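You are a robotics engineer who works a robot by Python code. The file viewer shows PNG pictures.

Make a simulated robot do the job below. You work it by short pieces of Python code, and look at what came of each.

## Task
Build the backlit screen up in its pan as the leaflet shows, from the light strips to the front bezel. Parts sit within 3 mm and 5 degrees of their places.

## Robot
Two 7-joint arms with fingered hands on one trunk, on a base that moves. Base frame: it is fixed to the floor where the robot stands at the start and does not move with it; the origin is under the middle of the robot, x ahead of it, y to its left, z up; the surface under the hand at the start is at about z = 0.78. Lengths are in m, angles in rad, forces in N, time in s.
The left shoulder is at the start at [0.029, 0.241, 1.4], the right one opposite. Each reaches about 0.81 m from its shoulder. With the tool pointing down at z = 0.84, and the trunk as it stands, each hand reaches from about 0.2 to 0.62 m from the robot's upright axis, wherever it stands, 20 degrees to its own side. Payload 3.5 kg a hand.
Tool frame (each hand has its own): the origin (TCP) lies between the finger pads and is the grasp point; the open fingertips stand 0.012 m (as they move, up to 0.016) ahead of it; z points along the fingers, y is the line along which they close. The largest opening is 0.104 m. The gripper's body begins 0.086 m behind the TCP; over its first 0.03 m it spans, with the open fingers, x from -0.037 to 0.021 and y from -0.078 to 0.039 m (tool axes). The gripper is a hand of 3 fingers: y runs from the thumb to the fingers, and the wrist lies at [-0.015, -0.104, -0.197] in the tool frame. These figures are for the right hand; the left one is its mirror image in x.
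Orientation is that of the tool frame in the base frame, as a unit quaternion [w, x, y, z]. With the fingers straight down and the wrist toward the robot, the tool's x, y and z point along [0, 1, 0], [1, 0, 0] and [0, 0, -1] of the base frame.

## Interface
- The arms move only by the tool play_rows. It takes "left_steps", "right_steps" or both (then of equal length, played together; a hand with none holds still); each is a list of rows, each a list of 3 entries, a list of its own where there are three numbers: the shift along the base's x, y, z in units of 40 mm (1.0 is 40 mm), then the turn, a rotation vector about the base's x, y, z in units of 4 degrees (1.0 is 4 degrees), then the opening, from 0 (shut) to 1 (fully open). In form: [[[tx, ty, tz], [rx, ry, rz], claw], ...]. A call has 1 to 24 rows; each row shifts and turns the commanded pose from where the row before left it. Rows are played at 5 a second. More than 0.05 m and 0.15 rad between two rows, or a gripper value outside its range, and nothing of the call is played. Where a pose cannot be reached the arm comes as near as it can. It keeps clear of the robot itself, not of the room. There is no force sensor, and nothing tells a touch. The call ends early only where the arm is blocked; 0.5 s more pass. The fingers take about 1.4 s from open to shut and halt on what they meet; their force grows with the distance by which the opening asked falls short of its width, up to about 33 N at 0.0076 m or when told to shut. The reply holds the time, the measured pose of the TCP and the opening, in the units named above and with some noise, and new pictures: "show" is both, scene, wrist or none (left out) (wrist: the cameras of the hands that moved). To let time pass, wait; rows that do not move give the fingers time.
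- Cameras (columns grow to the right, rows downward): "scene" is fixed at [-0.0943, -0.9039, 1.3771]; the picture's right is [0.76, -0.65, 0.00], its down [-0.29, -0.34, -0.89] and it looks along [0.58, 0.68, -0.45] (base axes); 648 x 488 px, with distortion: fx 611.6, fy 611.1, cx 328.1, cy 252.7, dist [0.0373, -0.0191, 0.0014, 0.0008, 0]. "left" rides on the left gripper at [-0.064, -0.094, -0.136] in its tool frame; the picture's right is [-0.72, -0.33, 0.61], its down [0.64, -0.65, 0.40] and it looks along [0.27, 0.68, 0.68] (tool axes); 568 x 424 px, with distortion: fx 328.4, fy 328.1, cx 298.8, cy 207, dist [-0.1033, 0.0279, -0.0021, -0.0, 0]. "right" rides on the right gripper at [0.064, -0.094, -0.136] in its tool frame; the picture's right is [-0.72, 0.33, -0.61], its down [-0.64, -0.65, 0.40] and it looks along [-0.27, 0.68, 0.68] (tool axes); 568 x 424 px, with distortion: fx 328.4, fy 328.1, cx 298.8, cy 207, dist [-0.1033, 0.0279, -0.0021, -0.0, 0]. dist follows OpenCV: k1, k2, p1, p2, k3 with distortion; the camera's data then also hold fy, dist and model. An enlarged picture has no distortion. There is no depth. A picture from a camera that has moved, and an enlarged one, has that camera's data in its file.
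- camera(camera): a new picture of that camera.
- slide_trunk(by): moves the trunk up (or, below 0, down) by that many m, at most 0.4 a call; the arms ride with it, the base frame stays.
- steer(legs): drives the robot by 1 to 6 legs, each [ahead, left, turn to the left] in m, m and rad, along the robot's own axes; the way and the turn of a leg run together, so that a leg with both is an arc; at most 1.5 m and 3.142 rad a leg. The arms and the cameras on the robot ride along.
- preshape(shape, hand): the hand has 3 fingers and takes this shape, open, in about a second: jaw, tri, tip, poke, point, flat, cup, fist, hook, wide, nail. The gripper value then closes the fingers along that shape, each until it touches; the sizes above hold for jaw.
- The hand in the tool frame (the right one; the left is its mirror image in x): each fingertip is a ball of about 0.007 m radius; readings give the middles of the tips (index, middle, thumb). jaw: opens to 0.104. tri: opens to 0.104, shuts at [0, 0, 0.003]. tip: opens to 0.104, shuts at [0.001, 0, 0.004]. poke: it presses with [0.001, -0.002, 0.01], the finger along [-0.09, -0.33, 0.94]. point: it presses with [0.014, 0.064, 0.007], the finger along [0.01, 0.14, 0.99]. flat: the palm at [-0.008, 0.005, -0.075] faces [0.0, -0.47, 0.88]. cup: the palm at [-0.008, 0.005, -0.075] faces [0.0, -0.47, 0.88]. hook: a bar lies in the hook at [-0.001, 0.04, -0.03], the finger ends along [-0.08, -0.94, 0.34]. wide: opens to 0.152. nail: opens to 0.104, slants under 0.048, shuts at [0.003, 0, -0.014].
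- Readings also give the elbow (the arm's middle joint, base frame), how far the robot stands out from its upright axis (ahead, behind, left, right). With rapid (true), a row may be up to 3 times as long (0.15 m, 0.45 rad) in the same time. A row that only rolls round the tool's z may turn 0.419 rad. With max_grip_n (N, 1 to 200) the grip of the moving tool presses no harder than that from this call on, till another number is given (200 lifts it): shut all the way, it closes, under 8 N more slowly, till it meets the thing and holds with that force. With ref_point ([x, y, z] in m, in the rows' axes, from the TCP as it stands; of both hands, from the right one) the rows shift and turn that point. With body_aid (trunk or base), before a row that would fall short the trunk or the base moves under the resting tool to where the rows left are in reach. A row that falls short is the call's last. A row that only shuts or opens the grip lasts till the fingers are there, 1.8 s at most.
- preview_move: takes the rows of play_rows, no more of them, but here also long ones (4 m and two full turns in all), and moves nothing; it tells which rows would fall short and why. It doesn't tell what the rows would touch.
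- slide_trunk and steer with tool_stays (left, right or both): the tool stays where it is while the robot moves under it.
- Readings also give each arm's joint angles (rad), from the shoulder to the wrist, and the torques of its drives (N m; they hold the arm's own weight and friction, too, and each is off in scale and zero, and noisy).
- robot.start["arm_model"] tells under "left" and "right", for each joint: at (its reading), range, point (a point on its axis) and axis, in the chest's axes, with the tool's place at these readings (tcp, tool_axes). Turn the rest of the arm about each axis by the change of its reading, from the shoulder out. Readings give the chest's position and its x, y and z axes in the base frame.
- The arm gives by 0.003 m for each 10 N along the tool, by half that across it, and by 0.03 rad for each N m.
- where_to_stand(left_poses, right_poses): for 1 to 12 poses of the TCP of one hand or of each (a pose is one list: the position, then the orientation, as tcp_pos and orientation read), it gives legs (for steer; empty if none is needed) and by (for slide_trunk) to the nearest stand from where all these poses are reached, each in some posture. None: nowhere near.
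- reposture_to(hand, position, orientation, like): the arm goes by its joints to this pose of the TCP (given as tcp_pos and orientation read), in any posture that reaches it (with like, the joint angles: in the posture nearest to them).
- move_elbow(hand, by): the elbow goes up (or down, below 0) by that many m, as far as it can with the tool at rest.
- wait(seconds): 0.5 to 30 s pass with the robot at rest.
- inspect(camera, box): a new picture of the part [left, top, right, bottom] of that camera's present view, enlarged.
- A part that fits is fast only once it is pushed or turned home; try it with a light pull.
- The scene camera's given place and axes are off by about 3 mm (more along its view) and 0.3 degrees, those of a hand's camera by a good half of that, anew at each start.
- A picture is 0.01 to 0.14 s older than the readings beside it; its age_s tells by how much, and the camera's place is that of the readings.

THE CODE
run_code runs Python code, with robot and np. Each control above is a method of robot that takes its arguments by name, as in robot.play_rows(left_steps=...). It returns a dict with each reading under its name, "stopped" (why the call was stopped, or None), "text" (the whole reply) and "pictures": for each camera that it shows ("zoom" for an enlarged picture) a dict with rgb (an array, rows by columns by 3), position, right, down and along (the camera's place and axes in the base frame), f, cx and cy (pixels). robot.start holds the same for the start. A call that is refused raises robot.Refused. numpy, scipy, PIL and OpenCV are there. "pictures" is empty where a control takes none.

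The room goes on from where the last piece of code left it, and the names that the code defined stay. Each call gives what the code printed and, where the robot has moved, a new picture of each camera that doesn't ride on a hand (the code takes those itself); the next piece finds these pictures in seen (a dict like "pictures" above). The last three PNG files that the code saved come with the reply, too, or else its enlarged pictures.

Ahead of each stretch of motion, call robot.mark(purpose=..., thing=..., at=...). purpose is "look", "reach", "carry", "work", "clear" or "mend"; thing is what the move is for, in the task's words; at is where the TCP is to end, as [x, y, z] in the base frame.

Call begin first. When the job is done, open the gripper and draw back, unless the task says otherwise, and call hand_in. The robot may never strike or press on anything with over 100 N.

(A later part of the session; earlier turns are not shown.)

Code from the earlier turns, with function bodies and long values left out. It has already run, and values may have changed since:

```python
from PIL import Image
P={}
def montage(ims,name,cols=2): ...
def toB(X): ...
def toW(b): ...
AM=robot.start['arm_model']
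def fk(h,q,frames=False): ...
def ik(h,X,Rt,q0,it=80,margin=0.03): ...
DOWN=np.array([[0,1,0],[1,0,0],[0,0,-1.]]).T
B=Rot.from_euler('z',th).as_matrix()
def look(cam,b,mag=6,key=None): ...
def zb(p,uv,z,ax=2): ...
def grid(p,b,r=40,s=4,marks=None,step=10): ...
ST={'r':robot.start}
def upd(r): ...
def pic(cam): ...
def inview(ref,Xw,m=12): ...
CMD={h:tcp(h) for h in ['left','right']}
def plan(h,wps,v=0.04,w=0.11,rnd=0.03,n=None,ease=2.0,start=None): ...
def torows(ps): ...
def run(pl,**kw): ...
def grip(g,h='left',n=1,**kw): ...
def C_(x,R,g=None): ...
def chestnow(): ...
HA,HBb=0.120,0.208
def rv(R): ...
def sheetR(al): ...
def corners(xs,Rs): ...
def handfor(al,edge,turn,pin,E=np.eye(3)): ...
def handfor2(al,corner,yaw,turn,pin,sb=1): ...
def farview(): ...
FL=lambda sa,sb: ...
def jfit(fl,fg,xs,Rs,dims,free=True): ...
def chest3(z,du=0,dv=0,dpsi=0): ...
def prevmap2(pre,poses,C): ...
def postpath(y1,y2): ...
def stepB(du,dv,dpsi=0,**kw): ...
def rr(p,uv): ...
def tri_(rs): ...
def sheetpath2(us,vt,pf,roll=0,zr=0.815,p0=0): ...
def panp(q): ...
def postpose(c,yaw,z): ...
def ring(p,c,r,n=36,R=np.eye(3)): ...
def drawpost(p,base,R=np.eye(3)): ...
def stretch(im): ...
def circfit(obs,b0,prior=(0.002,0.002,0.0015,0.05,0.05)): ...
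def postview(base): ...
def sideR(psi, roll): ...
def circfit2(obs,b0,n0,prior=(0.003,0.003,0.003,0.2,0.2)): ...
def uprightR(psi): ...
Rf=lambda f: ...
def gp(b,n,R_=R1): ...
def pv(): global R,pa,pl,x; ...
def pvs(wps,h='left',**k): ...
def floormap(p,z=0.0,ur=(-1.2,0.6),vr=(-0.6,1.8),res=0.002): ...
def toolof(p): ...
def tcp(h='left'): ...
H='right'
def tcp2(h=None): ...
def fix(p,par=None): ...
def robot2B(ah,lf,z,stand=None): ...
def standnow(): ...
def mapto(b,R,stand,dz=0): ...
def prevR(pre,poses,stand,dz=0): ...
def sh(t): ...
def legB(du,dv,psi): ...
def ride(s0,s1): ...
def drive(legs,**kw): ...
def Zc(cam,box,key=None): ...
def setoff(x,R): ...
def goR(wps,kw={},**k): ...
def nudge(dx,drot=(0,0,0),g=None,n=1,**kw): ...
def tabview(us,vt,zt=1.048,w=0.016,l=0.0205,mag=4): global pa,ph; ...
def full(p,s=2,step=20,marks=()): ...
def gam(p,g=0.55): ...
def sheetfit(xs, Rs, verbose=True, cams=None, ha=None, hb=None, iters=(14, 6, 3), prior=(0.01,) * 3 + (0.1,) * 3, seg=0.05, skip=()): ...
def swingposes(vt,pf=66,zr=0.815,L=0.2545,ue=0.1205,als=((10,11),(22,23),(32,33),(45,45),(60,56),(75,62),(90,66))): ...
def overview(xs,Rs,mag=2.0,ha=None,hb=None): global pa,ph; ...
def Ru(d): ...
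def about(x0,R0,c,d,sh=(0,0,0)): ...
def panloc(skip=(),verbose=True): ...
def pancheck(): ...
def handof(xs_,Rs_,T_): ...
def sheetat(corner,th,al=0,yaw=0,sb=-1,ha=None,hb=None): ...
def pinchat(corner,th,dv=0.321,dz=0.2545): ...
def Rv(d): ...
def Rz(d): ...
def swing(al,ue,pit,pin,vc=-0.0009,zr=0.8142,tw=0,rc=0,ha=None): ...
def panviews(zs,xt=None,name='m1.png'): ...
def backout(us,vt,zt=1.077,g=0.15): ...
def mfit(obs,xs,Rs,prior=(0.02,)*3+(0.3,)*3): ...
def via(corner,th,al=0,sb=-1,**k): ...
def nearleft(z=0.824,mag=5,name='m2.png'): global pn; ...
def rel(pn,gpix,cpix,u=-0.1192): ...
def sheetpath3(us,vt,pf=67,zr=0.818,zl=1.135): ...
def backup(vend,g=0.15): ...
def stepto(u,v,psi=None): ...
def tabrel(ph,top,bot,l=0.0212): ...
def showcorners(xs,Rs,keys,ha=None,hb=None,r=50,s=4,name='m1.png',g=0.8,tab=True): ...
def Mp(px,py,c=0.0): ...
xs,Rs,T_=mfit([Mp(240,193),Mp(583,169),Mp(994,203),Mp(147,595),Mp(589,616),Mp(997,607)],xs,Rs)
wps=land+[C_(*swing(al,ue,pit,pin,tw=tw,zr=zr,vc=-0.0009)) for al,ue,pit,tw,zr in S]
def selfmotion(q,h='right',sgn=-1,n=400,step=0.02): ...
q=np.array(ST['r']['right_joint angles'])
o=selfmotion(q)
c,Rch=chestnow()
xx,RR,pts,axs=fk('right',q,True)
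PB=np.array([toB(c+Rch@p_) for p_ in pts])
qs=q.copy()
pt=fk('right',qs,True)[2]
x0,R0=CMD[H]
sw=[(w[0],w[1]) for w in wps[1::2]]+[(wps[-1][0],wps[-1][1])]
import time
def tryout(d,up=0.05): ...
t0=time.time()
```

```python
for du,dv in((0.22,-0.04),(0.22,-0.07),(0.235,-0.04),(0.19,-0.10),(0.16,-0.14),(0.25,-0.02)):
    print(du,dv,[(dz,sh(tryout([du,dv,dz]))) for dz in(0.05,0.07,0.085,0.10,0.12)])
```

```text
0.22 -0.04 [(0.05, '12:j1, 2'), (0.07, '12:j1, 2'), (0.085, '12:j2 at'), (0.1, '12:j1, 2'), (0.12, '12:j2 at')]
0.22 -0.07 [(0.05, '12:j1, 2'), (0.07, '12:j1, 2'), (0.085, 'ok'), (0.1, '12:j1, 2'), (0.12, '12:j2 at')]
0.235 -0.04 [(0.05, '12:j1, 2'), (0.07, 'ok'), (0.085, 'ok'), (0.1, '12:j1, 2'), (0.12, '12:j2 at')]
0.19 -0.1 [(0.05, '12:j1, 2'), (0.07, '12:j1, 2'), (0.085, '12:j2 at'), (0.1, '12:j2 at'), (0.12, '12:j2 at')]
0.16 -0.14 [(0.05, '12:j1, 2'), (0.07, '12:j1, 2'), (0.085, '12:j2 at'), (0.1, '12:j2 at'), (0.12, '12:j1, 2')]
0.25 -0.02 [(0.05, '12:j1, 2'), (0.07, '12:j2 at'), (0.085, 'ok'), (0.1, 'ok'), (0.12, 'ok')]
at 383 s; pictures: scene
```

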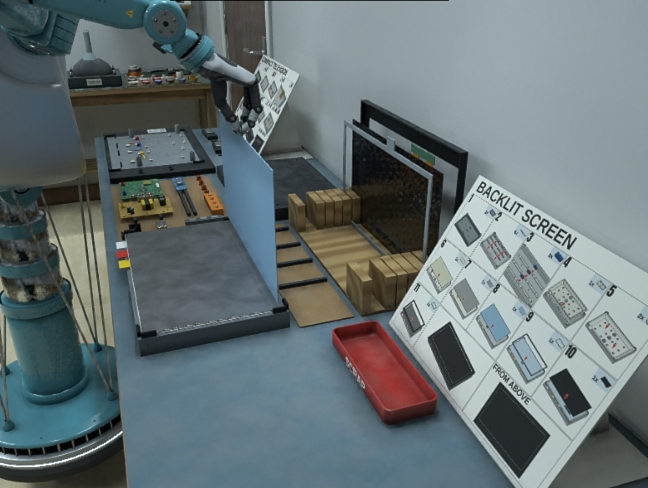

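```python
d=np.array([0.255,-0.015,0.09]);print(sh(tryout(d)))
robot.mark(purpose='mend',thing='blue sheet (green tab)',at=[float(t) for t in toW(x0+d)])
mid=x0+[d[0]*0.45,d[1]*0.45,0.05]
a=plan(H,[(mid,R0),(x0+d,R0)],n=12,rnd=0.04,ease=2.5)
b=[(mid,R0,0.0),(x0,R0,0.0)]+[(s_[0],s_[1],0.0) for s_ in sw[1::2]]+[(sw[-1][0],sw[-1][1],0.0)]
t=robot.preview_move(right_steps=torows(a+b))['text'].split('\n')[0];print(t[:100])
if 'every row' in t:
    r=run({H:a});print(r['right_fingertips'])
    print(sh(prevR([(mid,R0),(x0,R0)]+sw,[],standnow())))
```

```text
ok
every row is in reach
right rows 12 t 386.3 at [ 0.3626 -0.0048  1.1768] err mm [-0.94  0.91  2.68] deg [-0.16 -0.11  0.06] w 0.0 q [-0.16  1.85  0.23  0.78  2.01 -1.03 -0.31]
[[0.0058, 0.0038, 0.0032], [-0.0099, 0.0026, 0.0031], [0.0, -0.006, 0.0019]]
ok
at 386 s; pictures: scene
```

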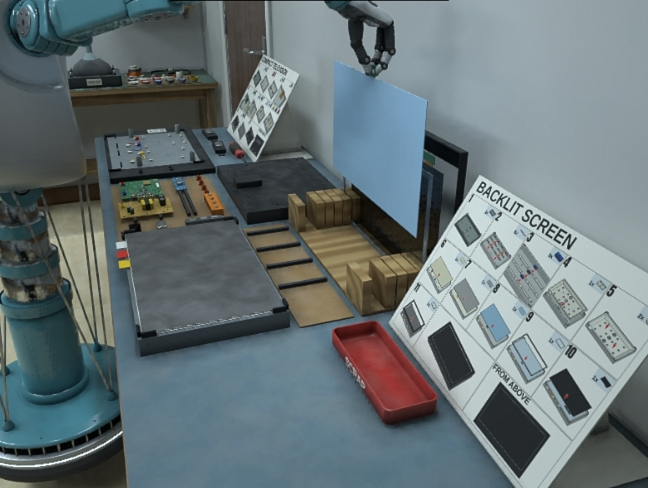

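```python
q=np.array(r['right_joint angles'])
for sg in(-1,1):
    o=selfmotion(q,sgn=sg,n=200,step=0.03)
    for a_ in o[::12]+[o[-1]]:print(sg,a_[0].round(2),a_[1].round(3))
xb=x0.copy();xc=CMD[H][0]
def tryback(mids,n=14):
    a=plan(H,[(m,R0) for m in mids]+[(xb,R0)],n=n,rnd=0.04,ease=2.5)
    b=[(s_[0],s_[1],0.0) for s_ in sw[1::2]]+[(sw[-1][0],sw[-1][1],0.0)]
    return sh(robot.preview_move(right_steps=torows(a+b))['text'].split('\n')[0])
for zm in(1.135,1.16,1.18,1.21):
    print(zm,[tryback([np.array([0.22,0.0,zm])],n) for n in(8,11,14,18)])
```

```text
-1 [-0.17  1.85  0.25  0.78  1.99 -1.04 -0.3 ] [-0.018  0.058  1.314]
-1 [-0.28  1.78  0.52  0.79  1.81 -1.11 -0.28] [-0.016  0.055  1.299]
-1 [-0.44  1.74  0.81  0.79  1.68 -1.16 -0.27] [-0.013  0.055  1.287]
-1 [-0.63  1.72  1.1   0.79  1.58 -1.2  -0.26] [-0.01   0.055  1.279]
-1 [-0.83  1.71  1.38  0.79  1.5  -1.24 -0.27] [-0.007  0.056  1.273]
-1 [-1.04  1.71  1.66  0.79  1.43 -1.27 -0.27] [-0.005  0.058  1.267]
-1 [-1.15  1.71  1.8   0.79  1.4  -1.28 -0.27] [-0.003  0.059  1.264]
1 [-0.16  1.86  0.21  0.79  2.02 -1.03 -0.31] [-0.019  0.059  1.316]
1 [-0.14  1.94 -0.03  0.79  2.27 -0.95 -0.37] [-0.019  0.065  1.334]
1 [-0.16  2.03 -0.22  0.79  2.53 -0.89 -0.46] [-0.017  0.075  1.351]
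1 [-0.21  2.11 -0.39  0.79  2.81 -0.85 -0.56] [-0.012  0.088  1.365]
1 [-0.23  2.12 -0.41  0.79  2.86 -0.84 -0.58] [-0.011  0.09   1.367]
1.135 ['ok', 'ok', 'ok', 'ok']
1.16 ['ok', 'ok', 'ok', 'ok']
1.18 ['ok', 'ok', 'ok', 'ok']
1.21 ['ok', 'ok', 'ok', 'ok']
at 386 s; pictures: scene
```

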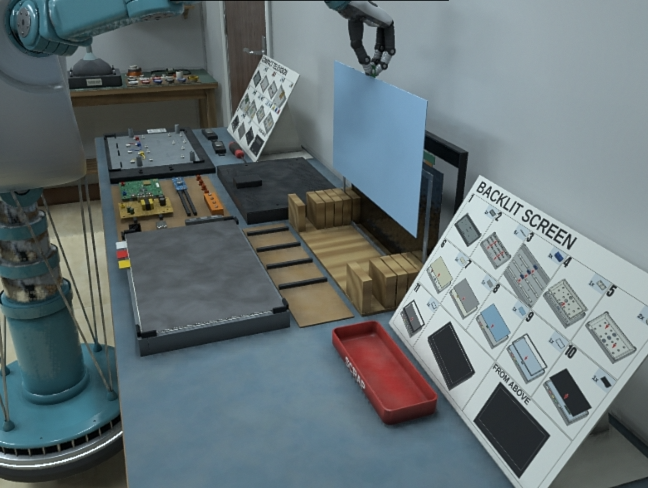

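```python
r=upd(robot.move_elbow(hand='right',by=-0.04));print(r['right_joint angles'],toB(r['right_elbow']),tcp2()[0],CMD[H][0])
for zm in(1.135,1.16,1.18):
    print(zm,[tryback([np.array([0.22,0.0,zm])],n) for n in(8,14,18)])
```

```text
[-0.562, 1.721, 0.979, 0.798, 1.62, -1.176, -0.258] [-0.0126  0.0502  1.2858] [ 0.3616 -0.0049  1.1757] [ 0.3635 -0.0057  1.1741]
1.135 ['ok', 'ok', 'ok']
1.16 ['ok', 'ok', 'ok']
1.18 ['ok', 'ok', 'ok']
at 388 s; pictures: scene
```

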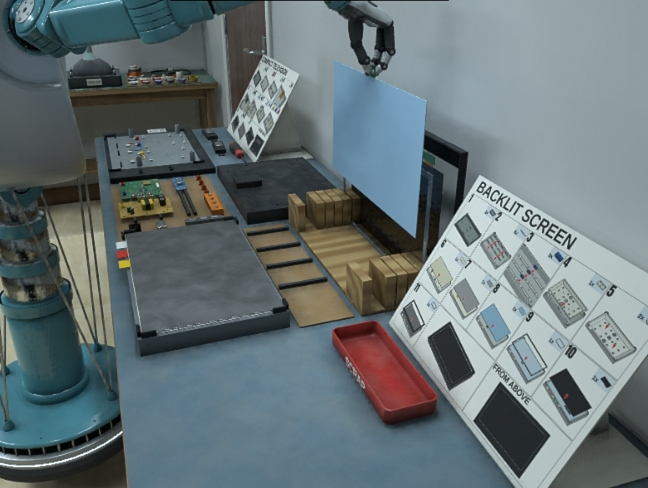

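```python
robot.mark(purpose='carry',thing='blue sheet (green tab)',at=[float(t) for t in toW([-0.136,0.012,0.820])])
a=plan(H,[(np.array([0.22,0.003,1.135]),R0),(xb+[0.004,0.001,0],R0)],n=14,rnd=0.04,ease=2.5)
r=run({H:a[:6]})
if r['right_joint angles'][1]<1.55:
    r=run({H:a[5:]})
    x,R=tcp2();print(x,rv(R@DOWN.T),r['right_fingertips'])
    xs,Rs=x+R@T_[0],R@T_[1];corners(xs,Rs)
    items,keys=sheetfit(xs,Rs);showcorners(xs,Rs,keys)
```

```text
right rows 5 t 389.1 at [0.2769 0.0004 1.1532] err mm [-2.11  1.01  2.12] deg [-0.16 -0.43  0.06] w 0.0 q [-0.4   1.31  1.22  1.39  1.22 -1.46 -0.09]
right rows 9 t 391.2 at [0.1107 0.0109 1.0873] err mm [-1.81  0.69  3.21] deg [-0.09 -0.21 -0.03] w 0.0 q [-0.47  0.74  1.55  2.02  1.18 -1.74 -0.12]
[0.1117 0.0111 1.0873] [ 0.57 -4.51  2.81] [[0.0058, 0.0038, 0.0032], [-0.0099, 0.0026, 0.0031], [0.001, -0.0063, 0.0023]]
(-1, -1) [ 0.1134 -0.2089  1.0708]
(1, -1) [ 0.1163 -0.2067  0.8308]
(-1, 1) [0.1104 0.207  1.0747]
(1, 1) [0.1132 0.2093 0.8347]
at 391 s; pictures: scene, m1.png
```

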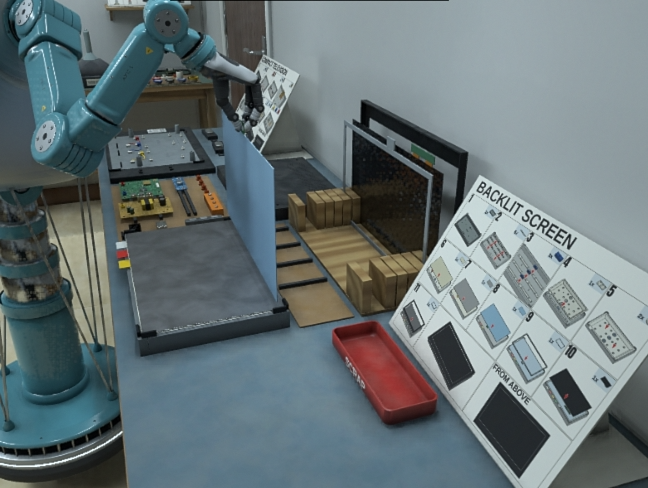

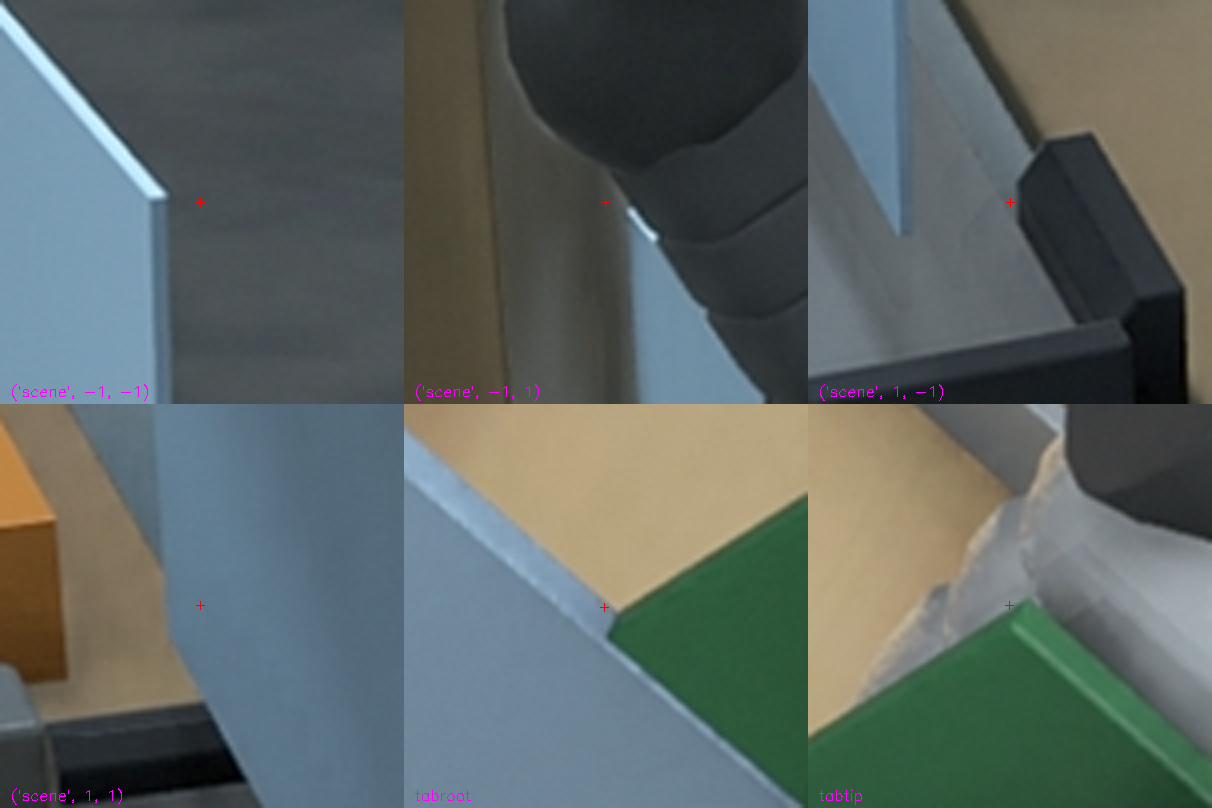

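```python
xs,Rs,T_=mfit([Mp(150,200),Mp(627,209),Mp(899,237),Mp(169,638),Mp(607,636),Mp(1011,623)],xs,Rs)
setoff(x,R)
ZS=0.8173
land=[via([0.1135,-0.2089,0.8265],0,al=1),via([0.114,-0.2089,ZS-0.0003],0.0,al=1)]
r=goR(land,n=7,rnd=0.003)
x,R=tcp2();print(x,rv(R@DOWN.T),r['right_fingertips'])
xs,Rs=x+R@T_[0],R@T_[1];corners(xs,Rs)
items,keys=sheetfit(xs,Rs);showcorners(xs,Rs,keys)
```

```text
fit res mm [0.15 0.84 0.51 0.6  0.17 0.16]
sheet [ 0.1097 -0.0012  0.9524] (np.float64(-0.63), array([ 0.25,  0.  , -0.31])) pinch in sheet mm [-131.4   12.9    0.8] turn in hand [-0.32  5.13 -3.13]
(-1, -1) [ 0.1099 -0.2097  1.0715]
(1, -1) [ 0.1073 -0.2086  0.8315]
(-1, 1) [0.1122 0.2063 1.0733]
(1, 1) [0.1095 0.2074 0.8333]
right rows 7 t 392.7 at [0.1081 0.0119 1.0723] err mm [-2.73  0.8   3.67] deg [-0.23 -0.15  0.1 ] w 0.0 q [-0.46  0.68  1.53  2.05  1.17 -1.7  -0.16]
[0.108  0.0124 1.0716] [ 0.16 -6.06  3.28] [[0.0058, 0.0038, 0.0032], [-0.0099, 0.0026, 0.0031], [0.001, -0.0063, 0.0023]]
(-1, -1) [ 0.1083 -0.2085  1.0573]
(1, -1) [ 0.1122 -0.2091  0.8173]
(-1, 1) [0.1073 0.2075 1.0563]
(1, 1) [0.1112 0.2069 0.8164]
at 393 s; pictures: scene, m1.png
```

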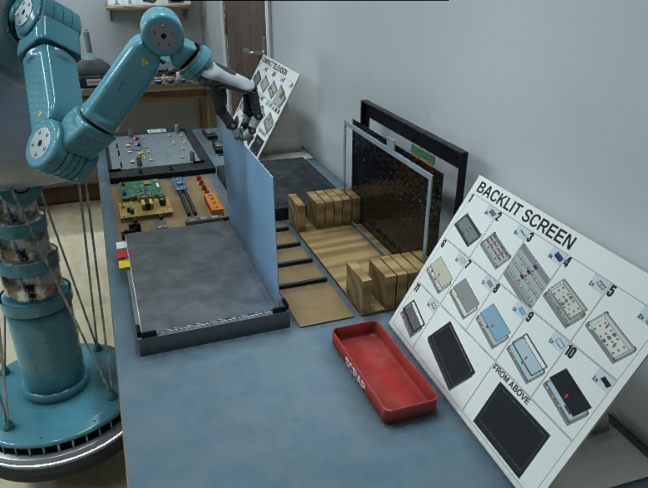

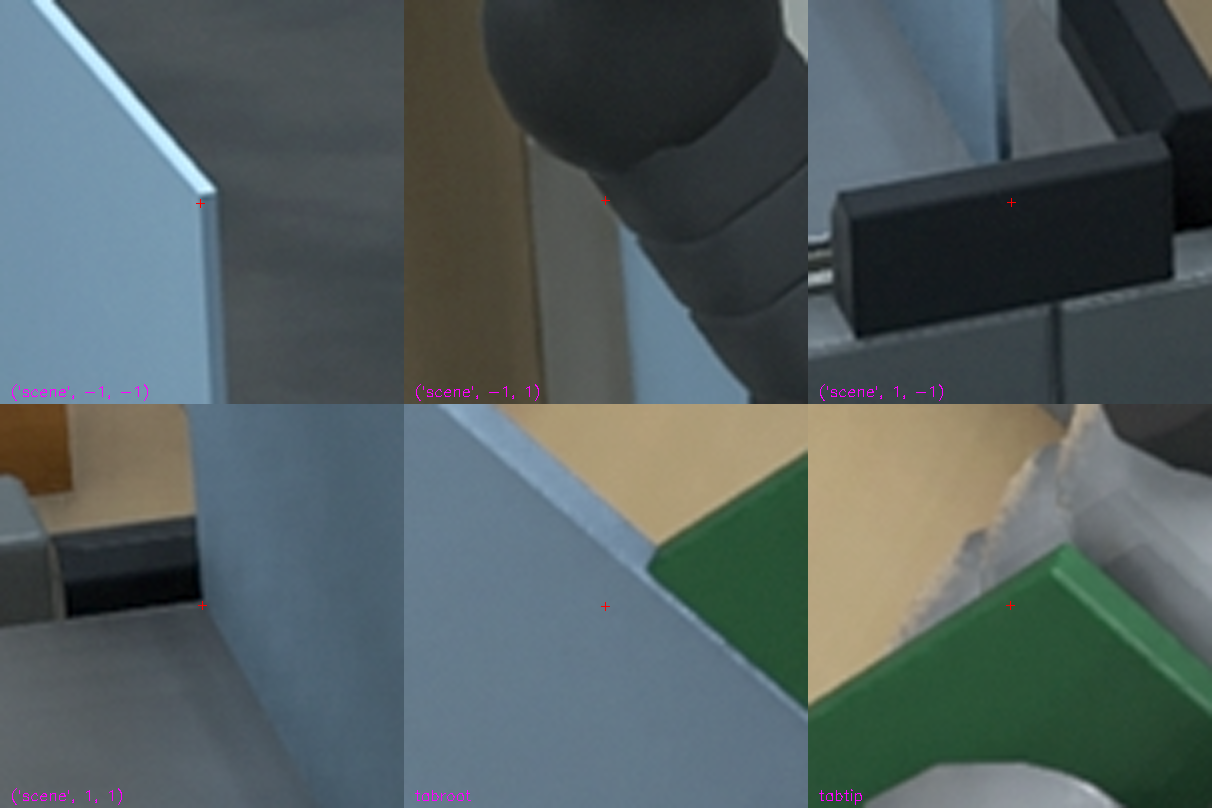

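```python
xs,Rs,T_=mfit([Mp(199,197),Mp(203,602),Mp(646,570),Mp(1049,567)],xs,Rs)
setoff(x,R);pin=(x+R@[0,0,0.0035]-xs)@Rs;print(pin)
S=((6,0.1135,10.5,3,ZS),(14,0.1150,17.5,3,ZS),(24,0.1168,26,2.5,ZS),(35,0.1183,35,2,ZS),(45,0.1192,42,1.5,ZS),(55,0.1197,48,1,ZS))
wps=[C_(*swing(al,ue,pit,pin,tw=tw,zr=zr,vc=-0.0009)) for al,ue,pit,tw,zr in S]
print(pvs(wps+[C_(*swing(75,0.12,55,pin,zr=ZS)),C_(*swing(90,0.12,58,pin,zr=ZS))],h=H,v=0.02,rnd=0.02))
r=goR(wps,v=0.022,rnd=0.02,ease=3)
x,R=tcp2();print(x,r['right_fingertips'])
Rs=sheetR(55);xs=np.array([0.120,-0.001,ZS])-Rs@[HA,0,0]
items,keys=sheetfit(xs,Rs);print(keys);showcorners(xs,Rs,keys)
```

```text
fit res mm [0.01 0.01 0.12 0.11]
sheet [ 0.1096 -0.0011  0.9374] (np.float64(0.32), array([-0.13, -0.  , -0.23])) pinch in sheet mm [-130.8   13.2   -0.6] turn in hand [-0.32  5.74 -3.51]
(-1, -1) [ 0.1081 -0.2088  1.0579]
(1, -1) [ 0.1094 -0.2094  0.8179]
(-1, 1) [0.1098 0.2072 1.0569]
(1, 1) [0.1111 0.2066 0.8169]
[-0.1308  0.0132 -0.0006]
(22, 'every row is in reach')
right rows 14 t 395.9 at [-0.0885  0.0137  0.9613] err mm [-2.63  2.68  1.31] deg [-0.09 -0.43  0.16] w 0.0 q [ 0.01 -0.02  2.34  1.9   1.68 -1.86 -1.22]
[-0.0889  0.0131  0.9619] [[0.006, 0.0037, 0.0034], [-0.0099, 0.0026, 0.0031], [0.001, -0.0063, 0.0023]]
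[('scene', -1, -1), ('scene', -1, 1), ('scene', 1, -1), ('scene', 1, 1), ('right', 1, -1), ('right', 1, 1)]
at 396 s; pictures: scene, m1.png
```

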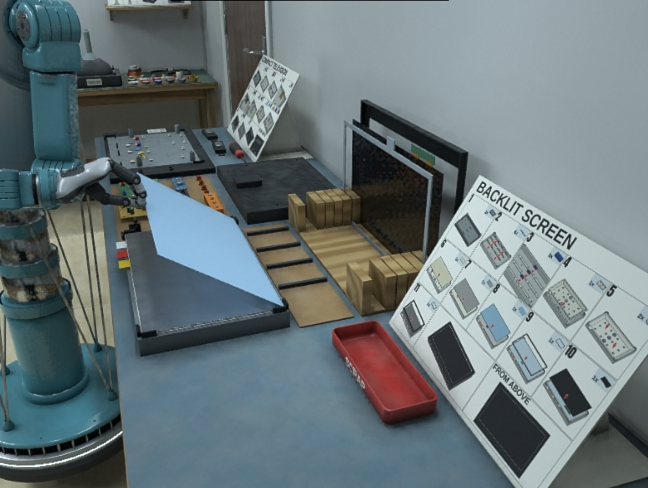

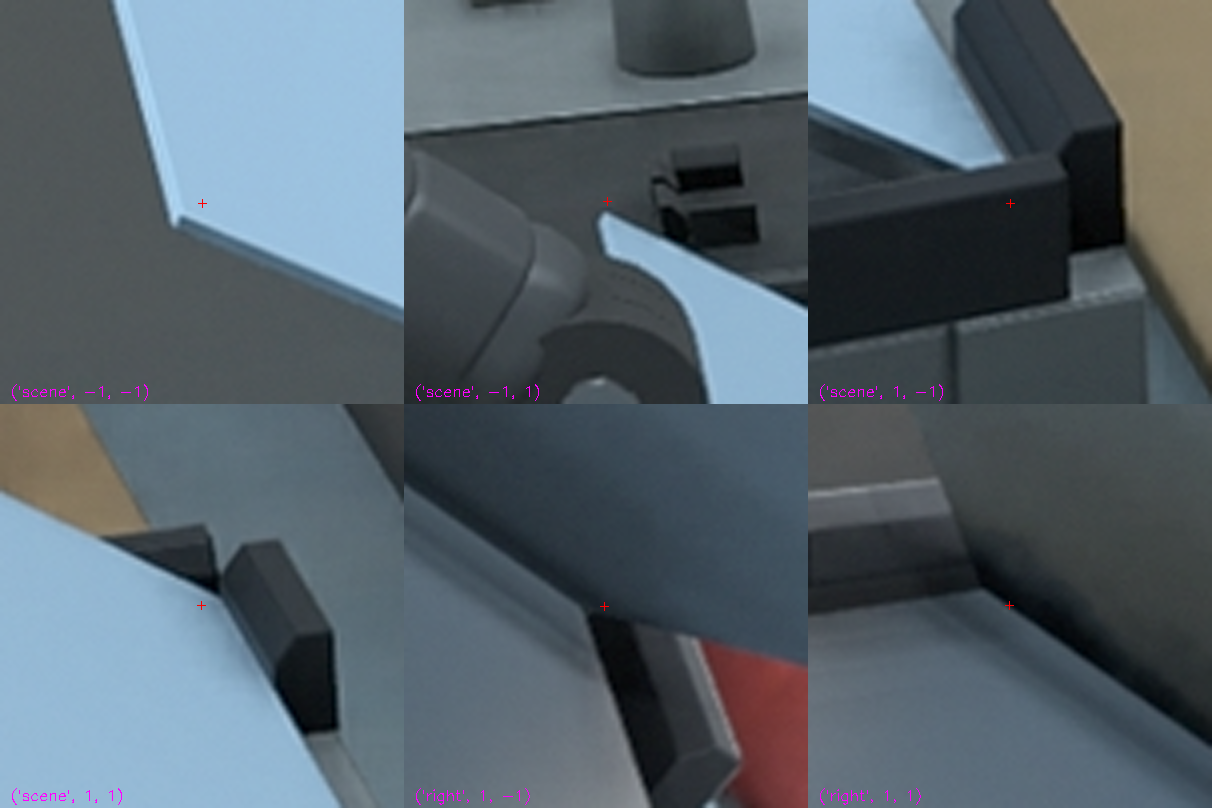

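```python
xs,Rs,T_=mfit([Mp(173,227),Mp(605,212,0.0012),Mp(219,601,0.0012),Mp(587,611),Mp(982,586)],xs,Rs)
b=look('scene',x,key='d');d=look(H,x,mag=5,key='e')
montage([grid(b,x,75,4,marks=[]),grid(d,x,150,2,marks=[],step=20)],'m1.png')
```

```text
fit res mm [0.27 0.51 0.74 0.32 0.66]
sheet [0.0211 0.0015 0.8843] (np.float64(55.58), array([-0.01, -0.  , -0.23])) pinch in sheet mm [-131.1   11.2    1.4] turn in hand [-0.39 -7.29 -1.06]
(-1, -1) [-0.0788 -0.2061  0.9521]
(1, -1) [ 0.1192 -0.2069  0.8165]
(-1, 1) [-0.0771  0.2099  0.9521]
(1, 1) [0.1209 0.2091 0.8164]
at 396 s; pictures: m1.png
```

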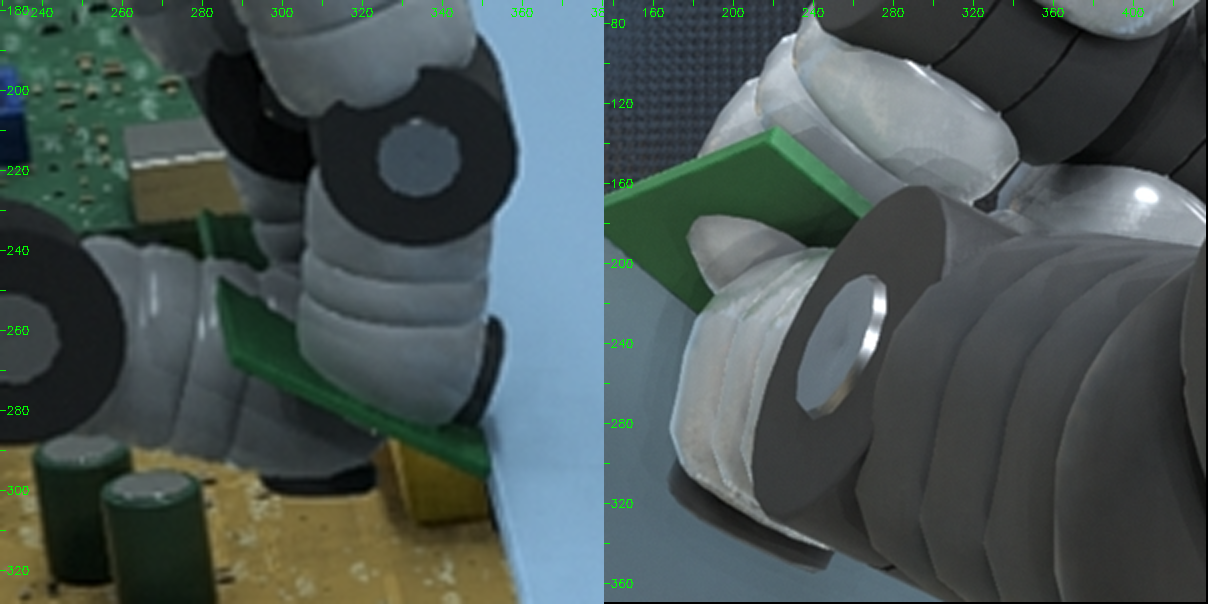

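```python
setoff(x,R);pin=np.array([-0.1313,0.0112,0.0008])
S=((63,0.1200,51.5,0.7),(72,0.1202,54.5,0.7),(80,0.1202,57,0.5),(87,0.1202,58.5,0.5))
wps=[C_(*swing(al,ue,pit,pin,tw=0.5,rc=rc,zr=0.8168,vc=0.0002)) for al,ue,pit,rc in S]
r=goR(wps,v=0.02,rnd=0.02,ease=2.5)
x,R=tcp2();print(x,r['right_fingertips'])
panviews(0.818,x)
ref=pic(H);print([inview(ref,toW(panp([-0.121,sb*0.203,0.824]))) for sb in(1,-1)]);Image.fromarray(full(gam(ref,0.7))).save('m2.png')
```

```text
right rows 10 t 398.3 at [-0.1321  0.0112  0.8345] err mm [-1.44  1.94  3.8 ] deg [-0.56 -0.53 -0.02] w 0.0 q [-0.11 -0.02  2.34  1.17  1.74 -1.94 -1.83]
[-0.1324  0.0108  0.8347] [[0.0058, 0.003, 0.0021], [-0.0139, 0.0062, 0.0041], [-0.0001, -0.0094, 0.0032]]
[False, np.False_]
at 398 s; pictures: scene, m1.png, m2.png
```

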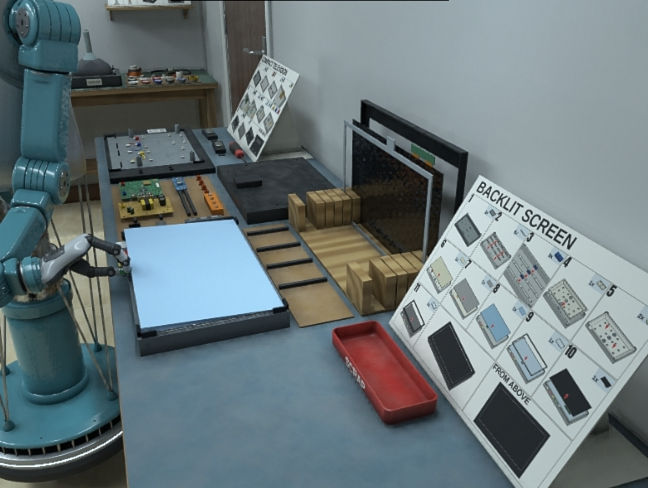

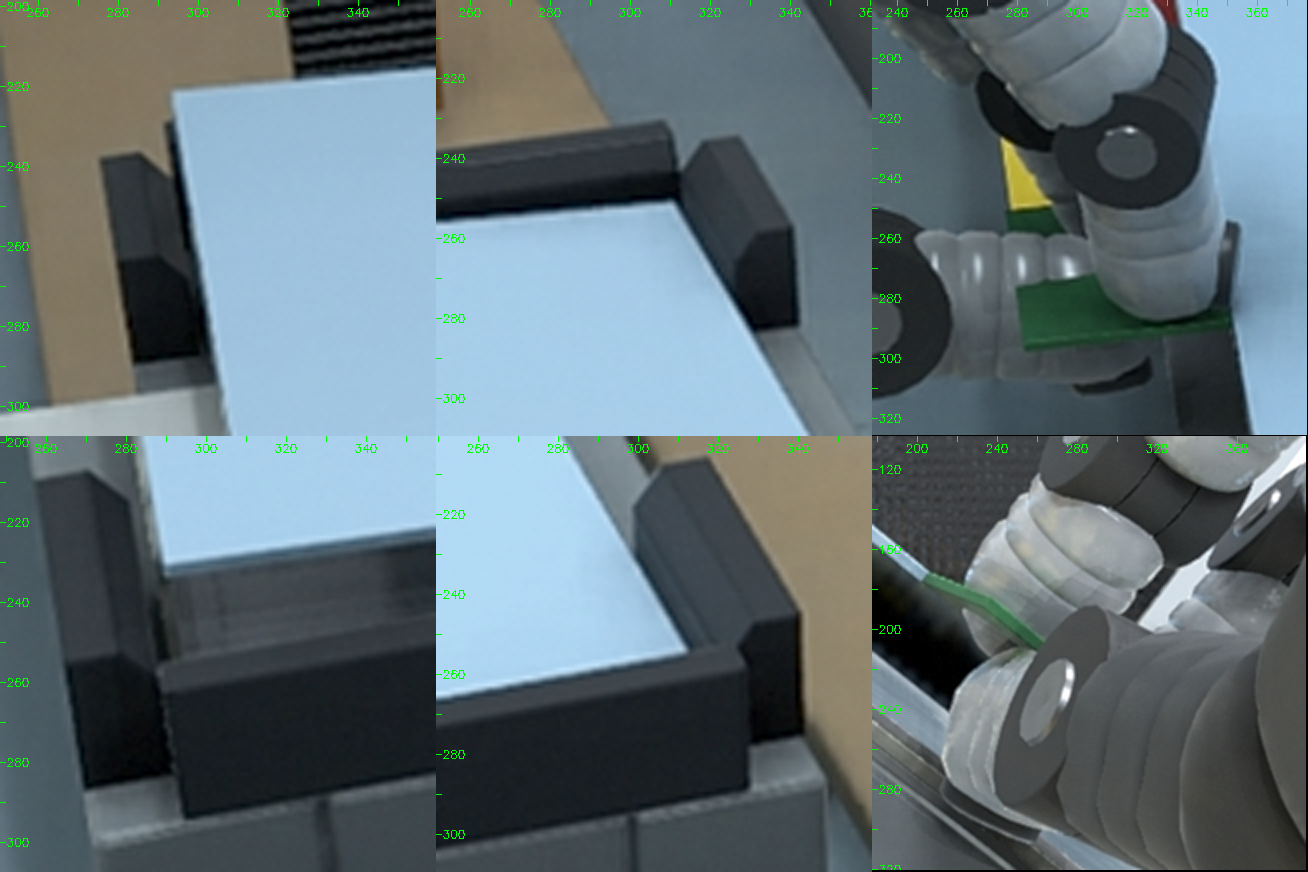

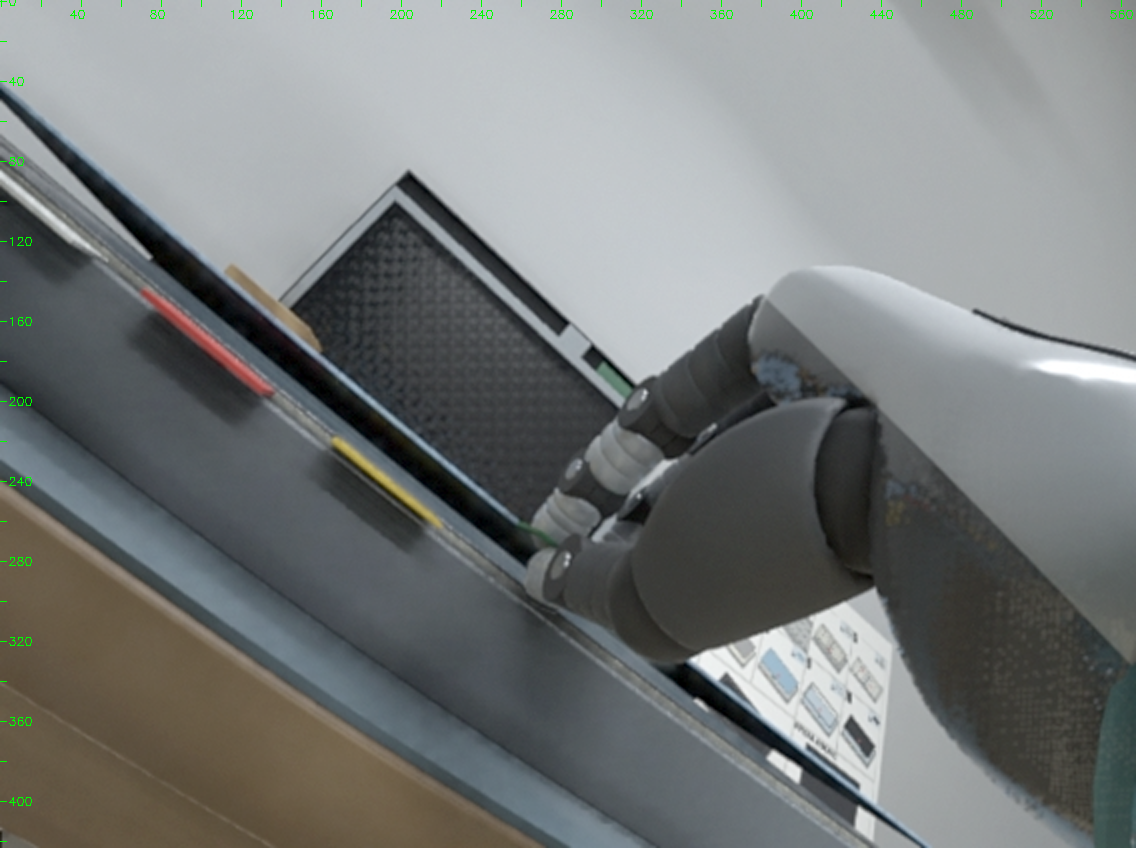

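```python
for z in(0.830,0.831,0.832):print(z,zb(P[('g',-1,1)],(293.5,221.5),z),zb(P[('g',-1,-1)],(289.7,231.3),z))
print('far left',zb(P[('g',1,1)],(311,251),0.8185))
print('grey placed: near left',zb(P[('g',-1,1)],(301,251),0.8173),'far left',zb(P[('g',1,1)],(313,252),0.8173))
pn=look(H,[-0.125,0.04,0.824],mag=4,key='n');Image.fromarray(full(gam(pn,0.6))).save('m1.png')
```

```text
0.83 [-0.12    0.2045  0.83  ] [-0.1197 -0.2112  0.83  ]
0.831 [-0.12    0.2022  0.831 ] [-0.1197 -0.2128  0.831 ]
0.832 [-0.12    0.1998  0.832 ] [-0.1198 -0.2144  0.832 ]
far left [0.1205 0.2043 0.8185]
grey placed: near left [-0.119   0.2063  0.8173] far left [0.1216 0.2059 0.8173]
at 398 s; pictures: m1.png
```

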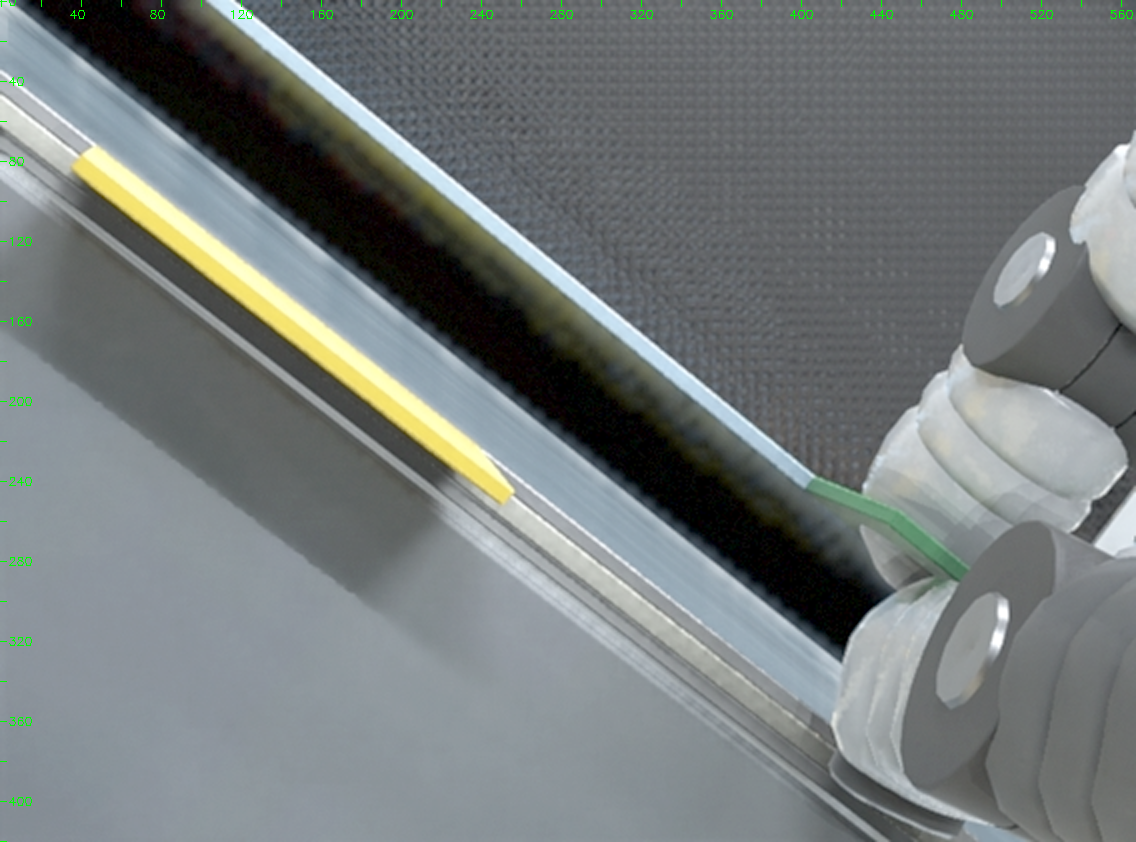

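```python
yl=zb(pn,(36,84),-0.1402,ax=0);yr=zb(pn,(252,252),-0.1402,ax=0);print(yl,yr)
d=0.5*(yl+yr)-[-0.1402,0.0584,0.8161];print('bias',d)
g1=zb(pn,(403,244),-0.120,ax=0)-d;g2=zb(pn,(444,262),-0.1412,ax=0)-d;print(g1,g2,'centre v',g1[1]-0.0259,g2[1]-0.0259)
```

```text
[-0.1402  0.0757  0.8178] [-0.1402  0.0438  0.8179]
bias [0.     0.0013 0.0018]
[-0.12    0.0225  0.8288] [-0.1412  0.0228  0.8297] centre v -0.00336396737035613 -0.0031080679611264483
at 398 s; pictures: none, as the robot has not moved
```

```python
x0,R0=CMD[H]
r=goR([(x0+[0.0,0.0024,-0.003],R0),(x0+[0.0,0.0024,-0.0122],Rv(-0.5)@R0)],n=4,rnd=0.002)
x,R=tcp2();print(x,r['right_fingertips'],r['right_joint torques']);panviews(0.818,x)
pn=look(H,[-0.125,0.04,0.82],mag=4,key='n');Image.fromarray(full(gam(pn,0.6))).save('m2.png')
```

```text
right rows 4 t 399.5 at [-0.1328  0.0113  0.8219] err mm [-2.12 -0.28  3.34] deg [-0.38 -0.84 -0.03] w 0.0 q [-0.13 -0.01  2.31  1.09  1.75 -1.93 -1.89]
[-0.1328  0.0121  0.8215] [[0.005, 0.0036, 0.003], [-0.012, 0.0058, 0.0041], [-0.0001, -0.0094, 0.0032]] [-5.27, 2.03, 0.39, 3.65, -0.53, -0.08, 0.36]
at 400 s; pictures: scene, m1.png, m2.png
```

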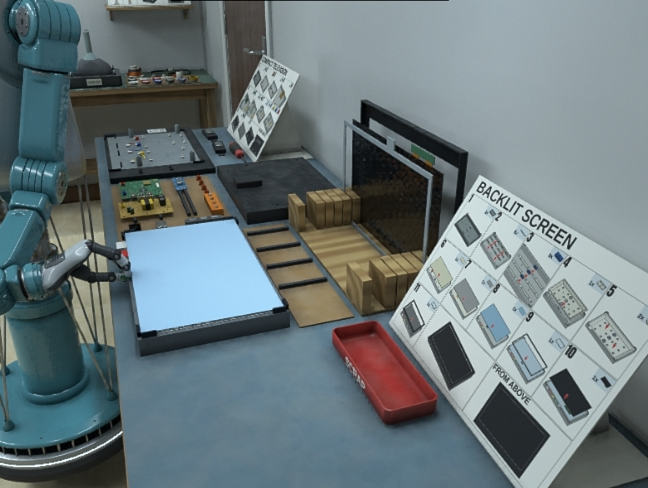

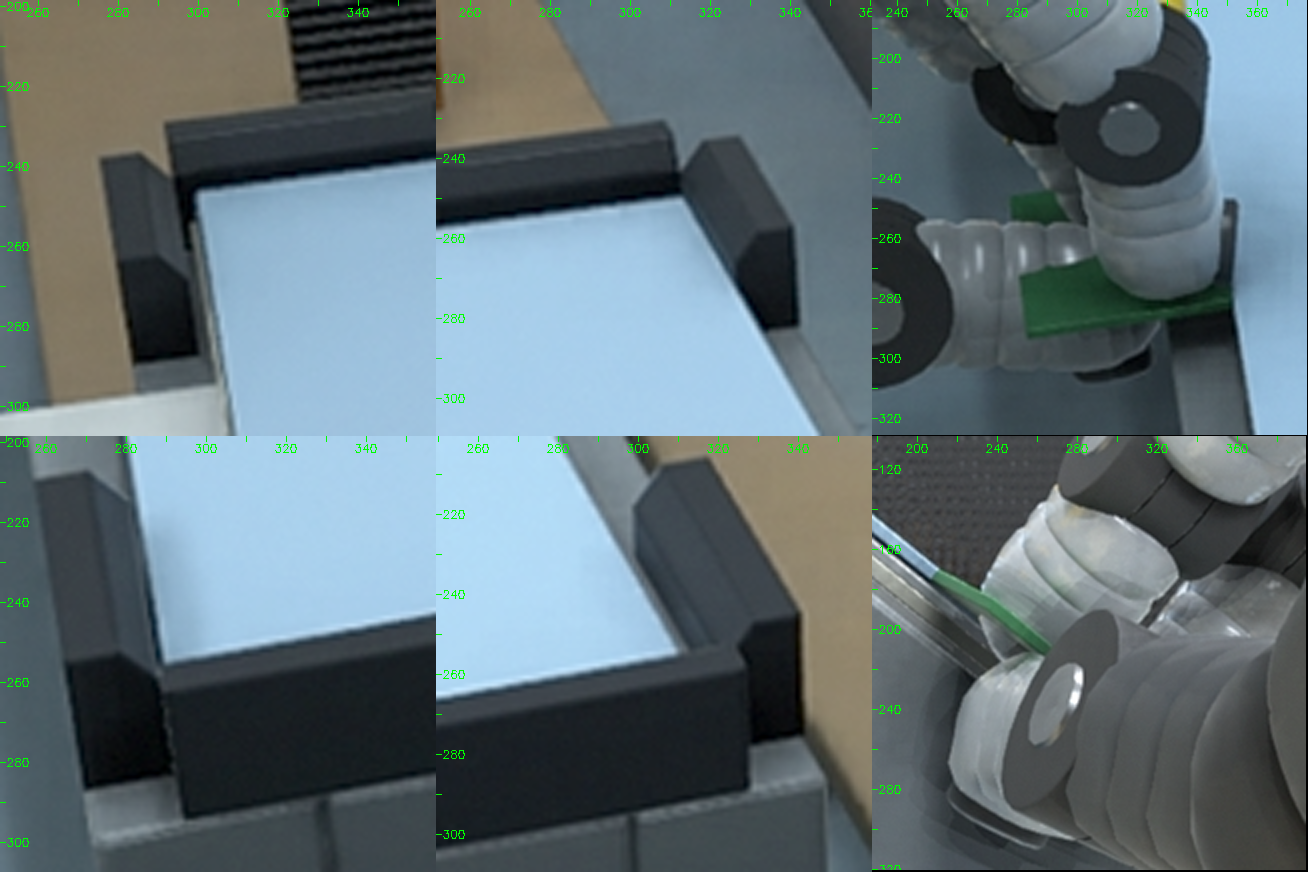

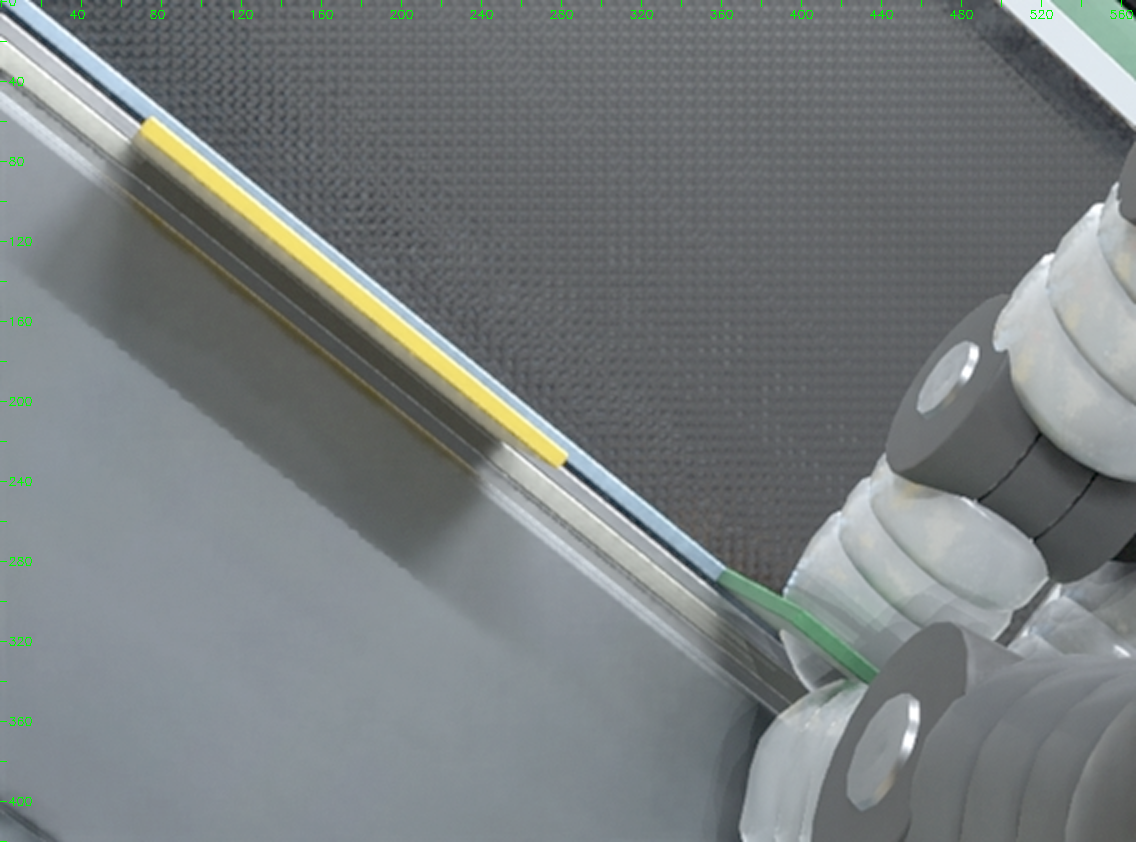

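```python
r=nudge([0.0007,0,-0.0004],drot=(0,0,0.3),n=1)
x0,R0=CMD[H]
robot.mark(purpose='clear',thing='blue sheet (green tab)',at=[float(t) for t in toW(x0+[-0.028,0,0])])
r=grip(0.12,h=H)
x,R=tcp2();print(x,r['right_fingertips']);panviews(0.818,x)
pn=look(H,[-0.125,0.04,0.82],mag=4,key='n');Image.fromarray(full(gam(pn,0.6))).save('m2.png')
```

```text
right rows 1 t 400.1 at [-0.1322  0.0128  0.8209] err mm [-2.17  1.18  2.73] deg [-0.09 -0.63 -0.29] w 0.0 q [-0.14 -0.02  2.28  1.09  1.78 -1.91 -1.9 ]
right rows 1 t 401.4 at [-0.1316  0.0128  0.8203] err mm [-1.56  1.13  2.18] deg [ 0.08 -0.26  0.31] w 0.0129 q [-0.15 -0.02  2.27  1.08  1.77 -1.91 -1.9 ]
[-0.1312  0.0124  0.8207] [[0.0055, 0.014, 0.0039], [-0.0105, 0.0132, 0.004], [0.0005, -0.0151, 0.0032]]
at 401 s; pictures: scene, m1.png, m2.png
```

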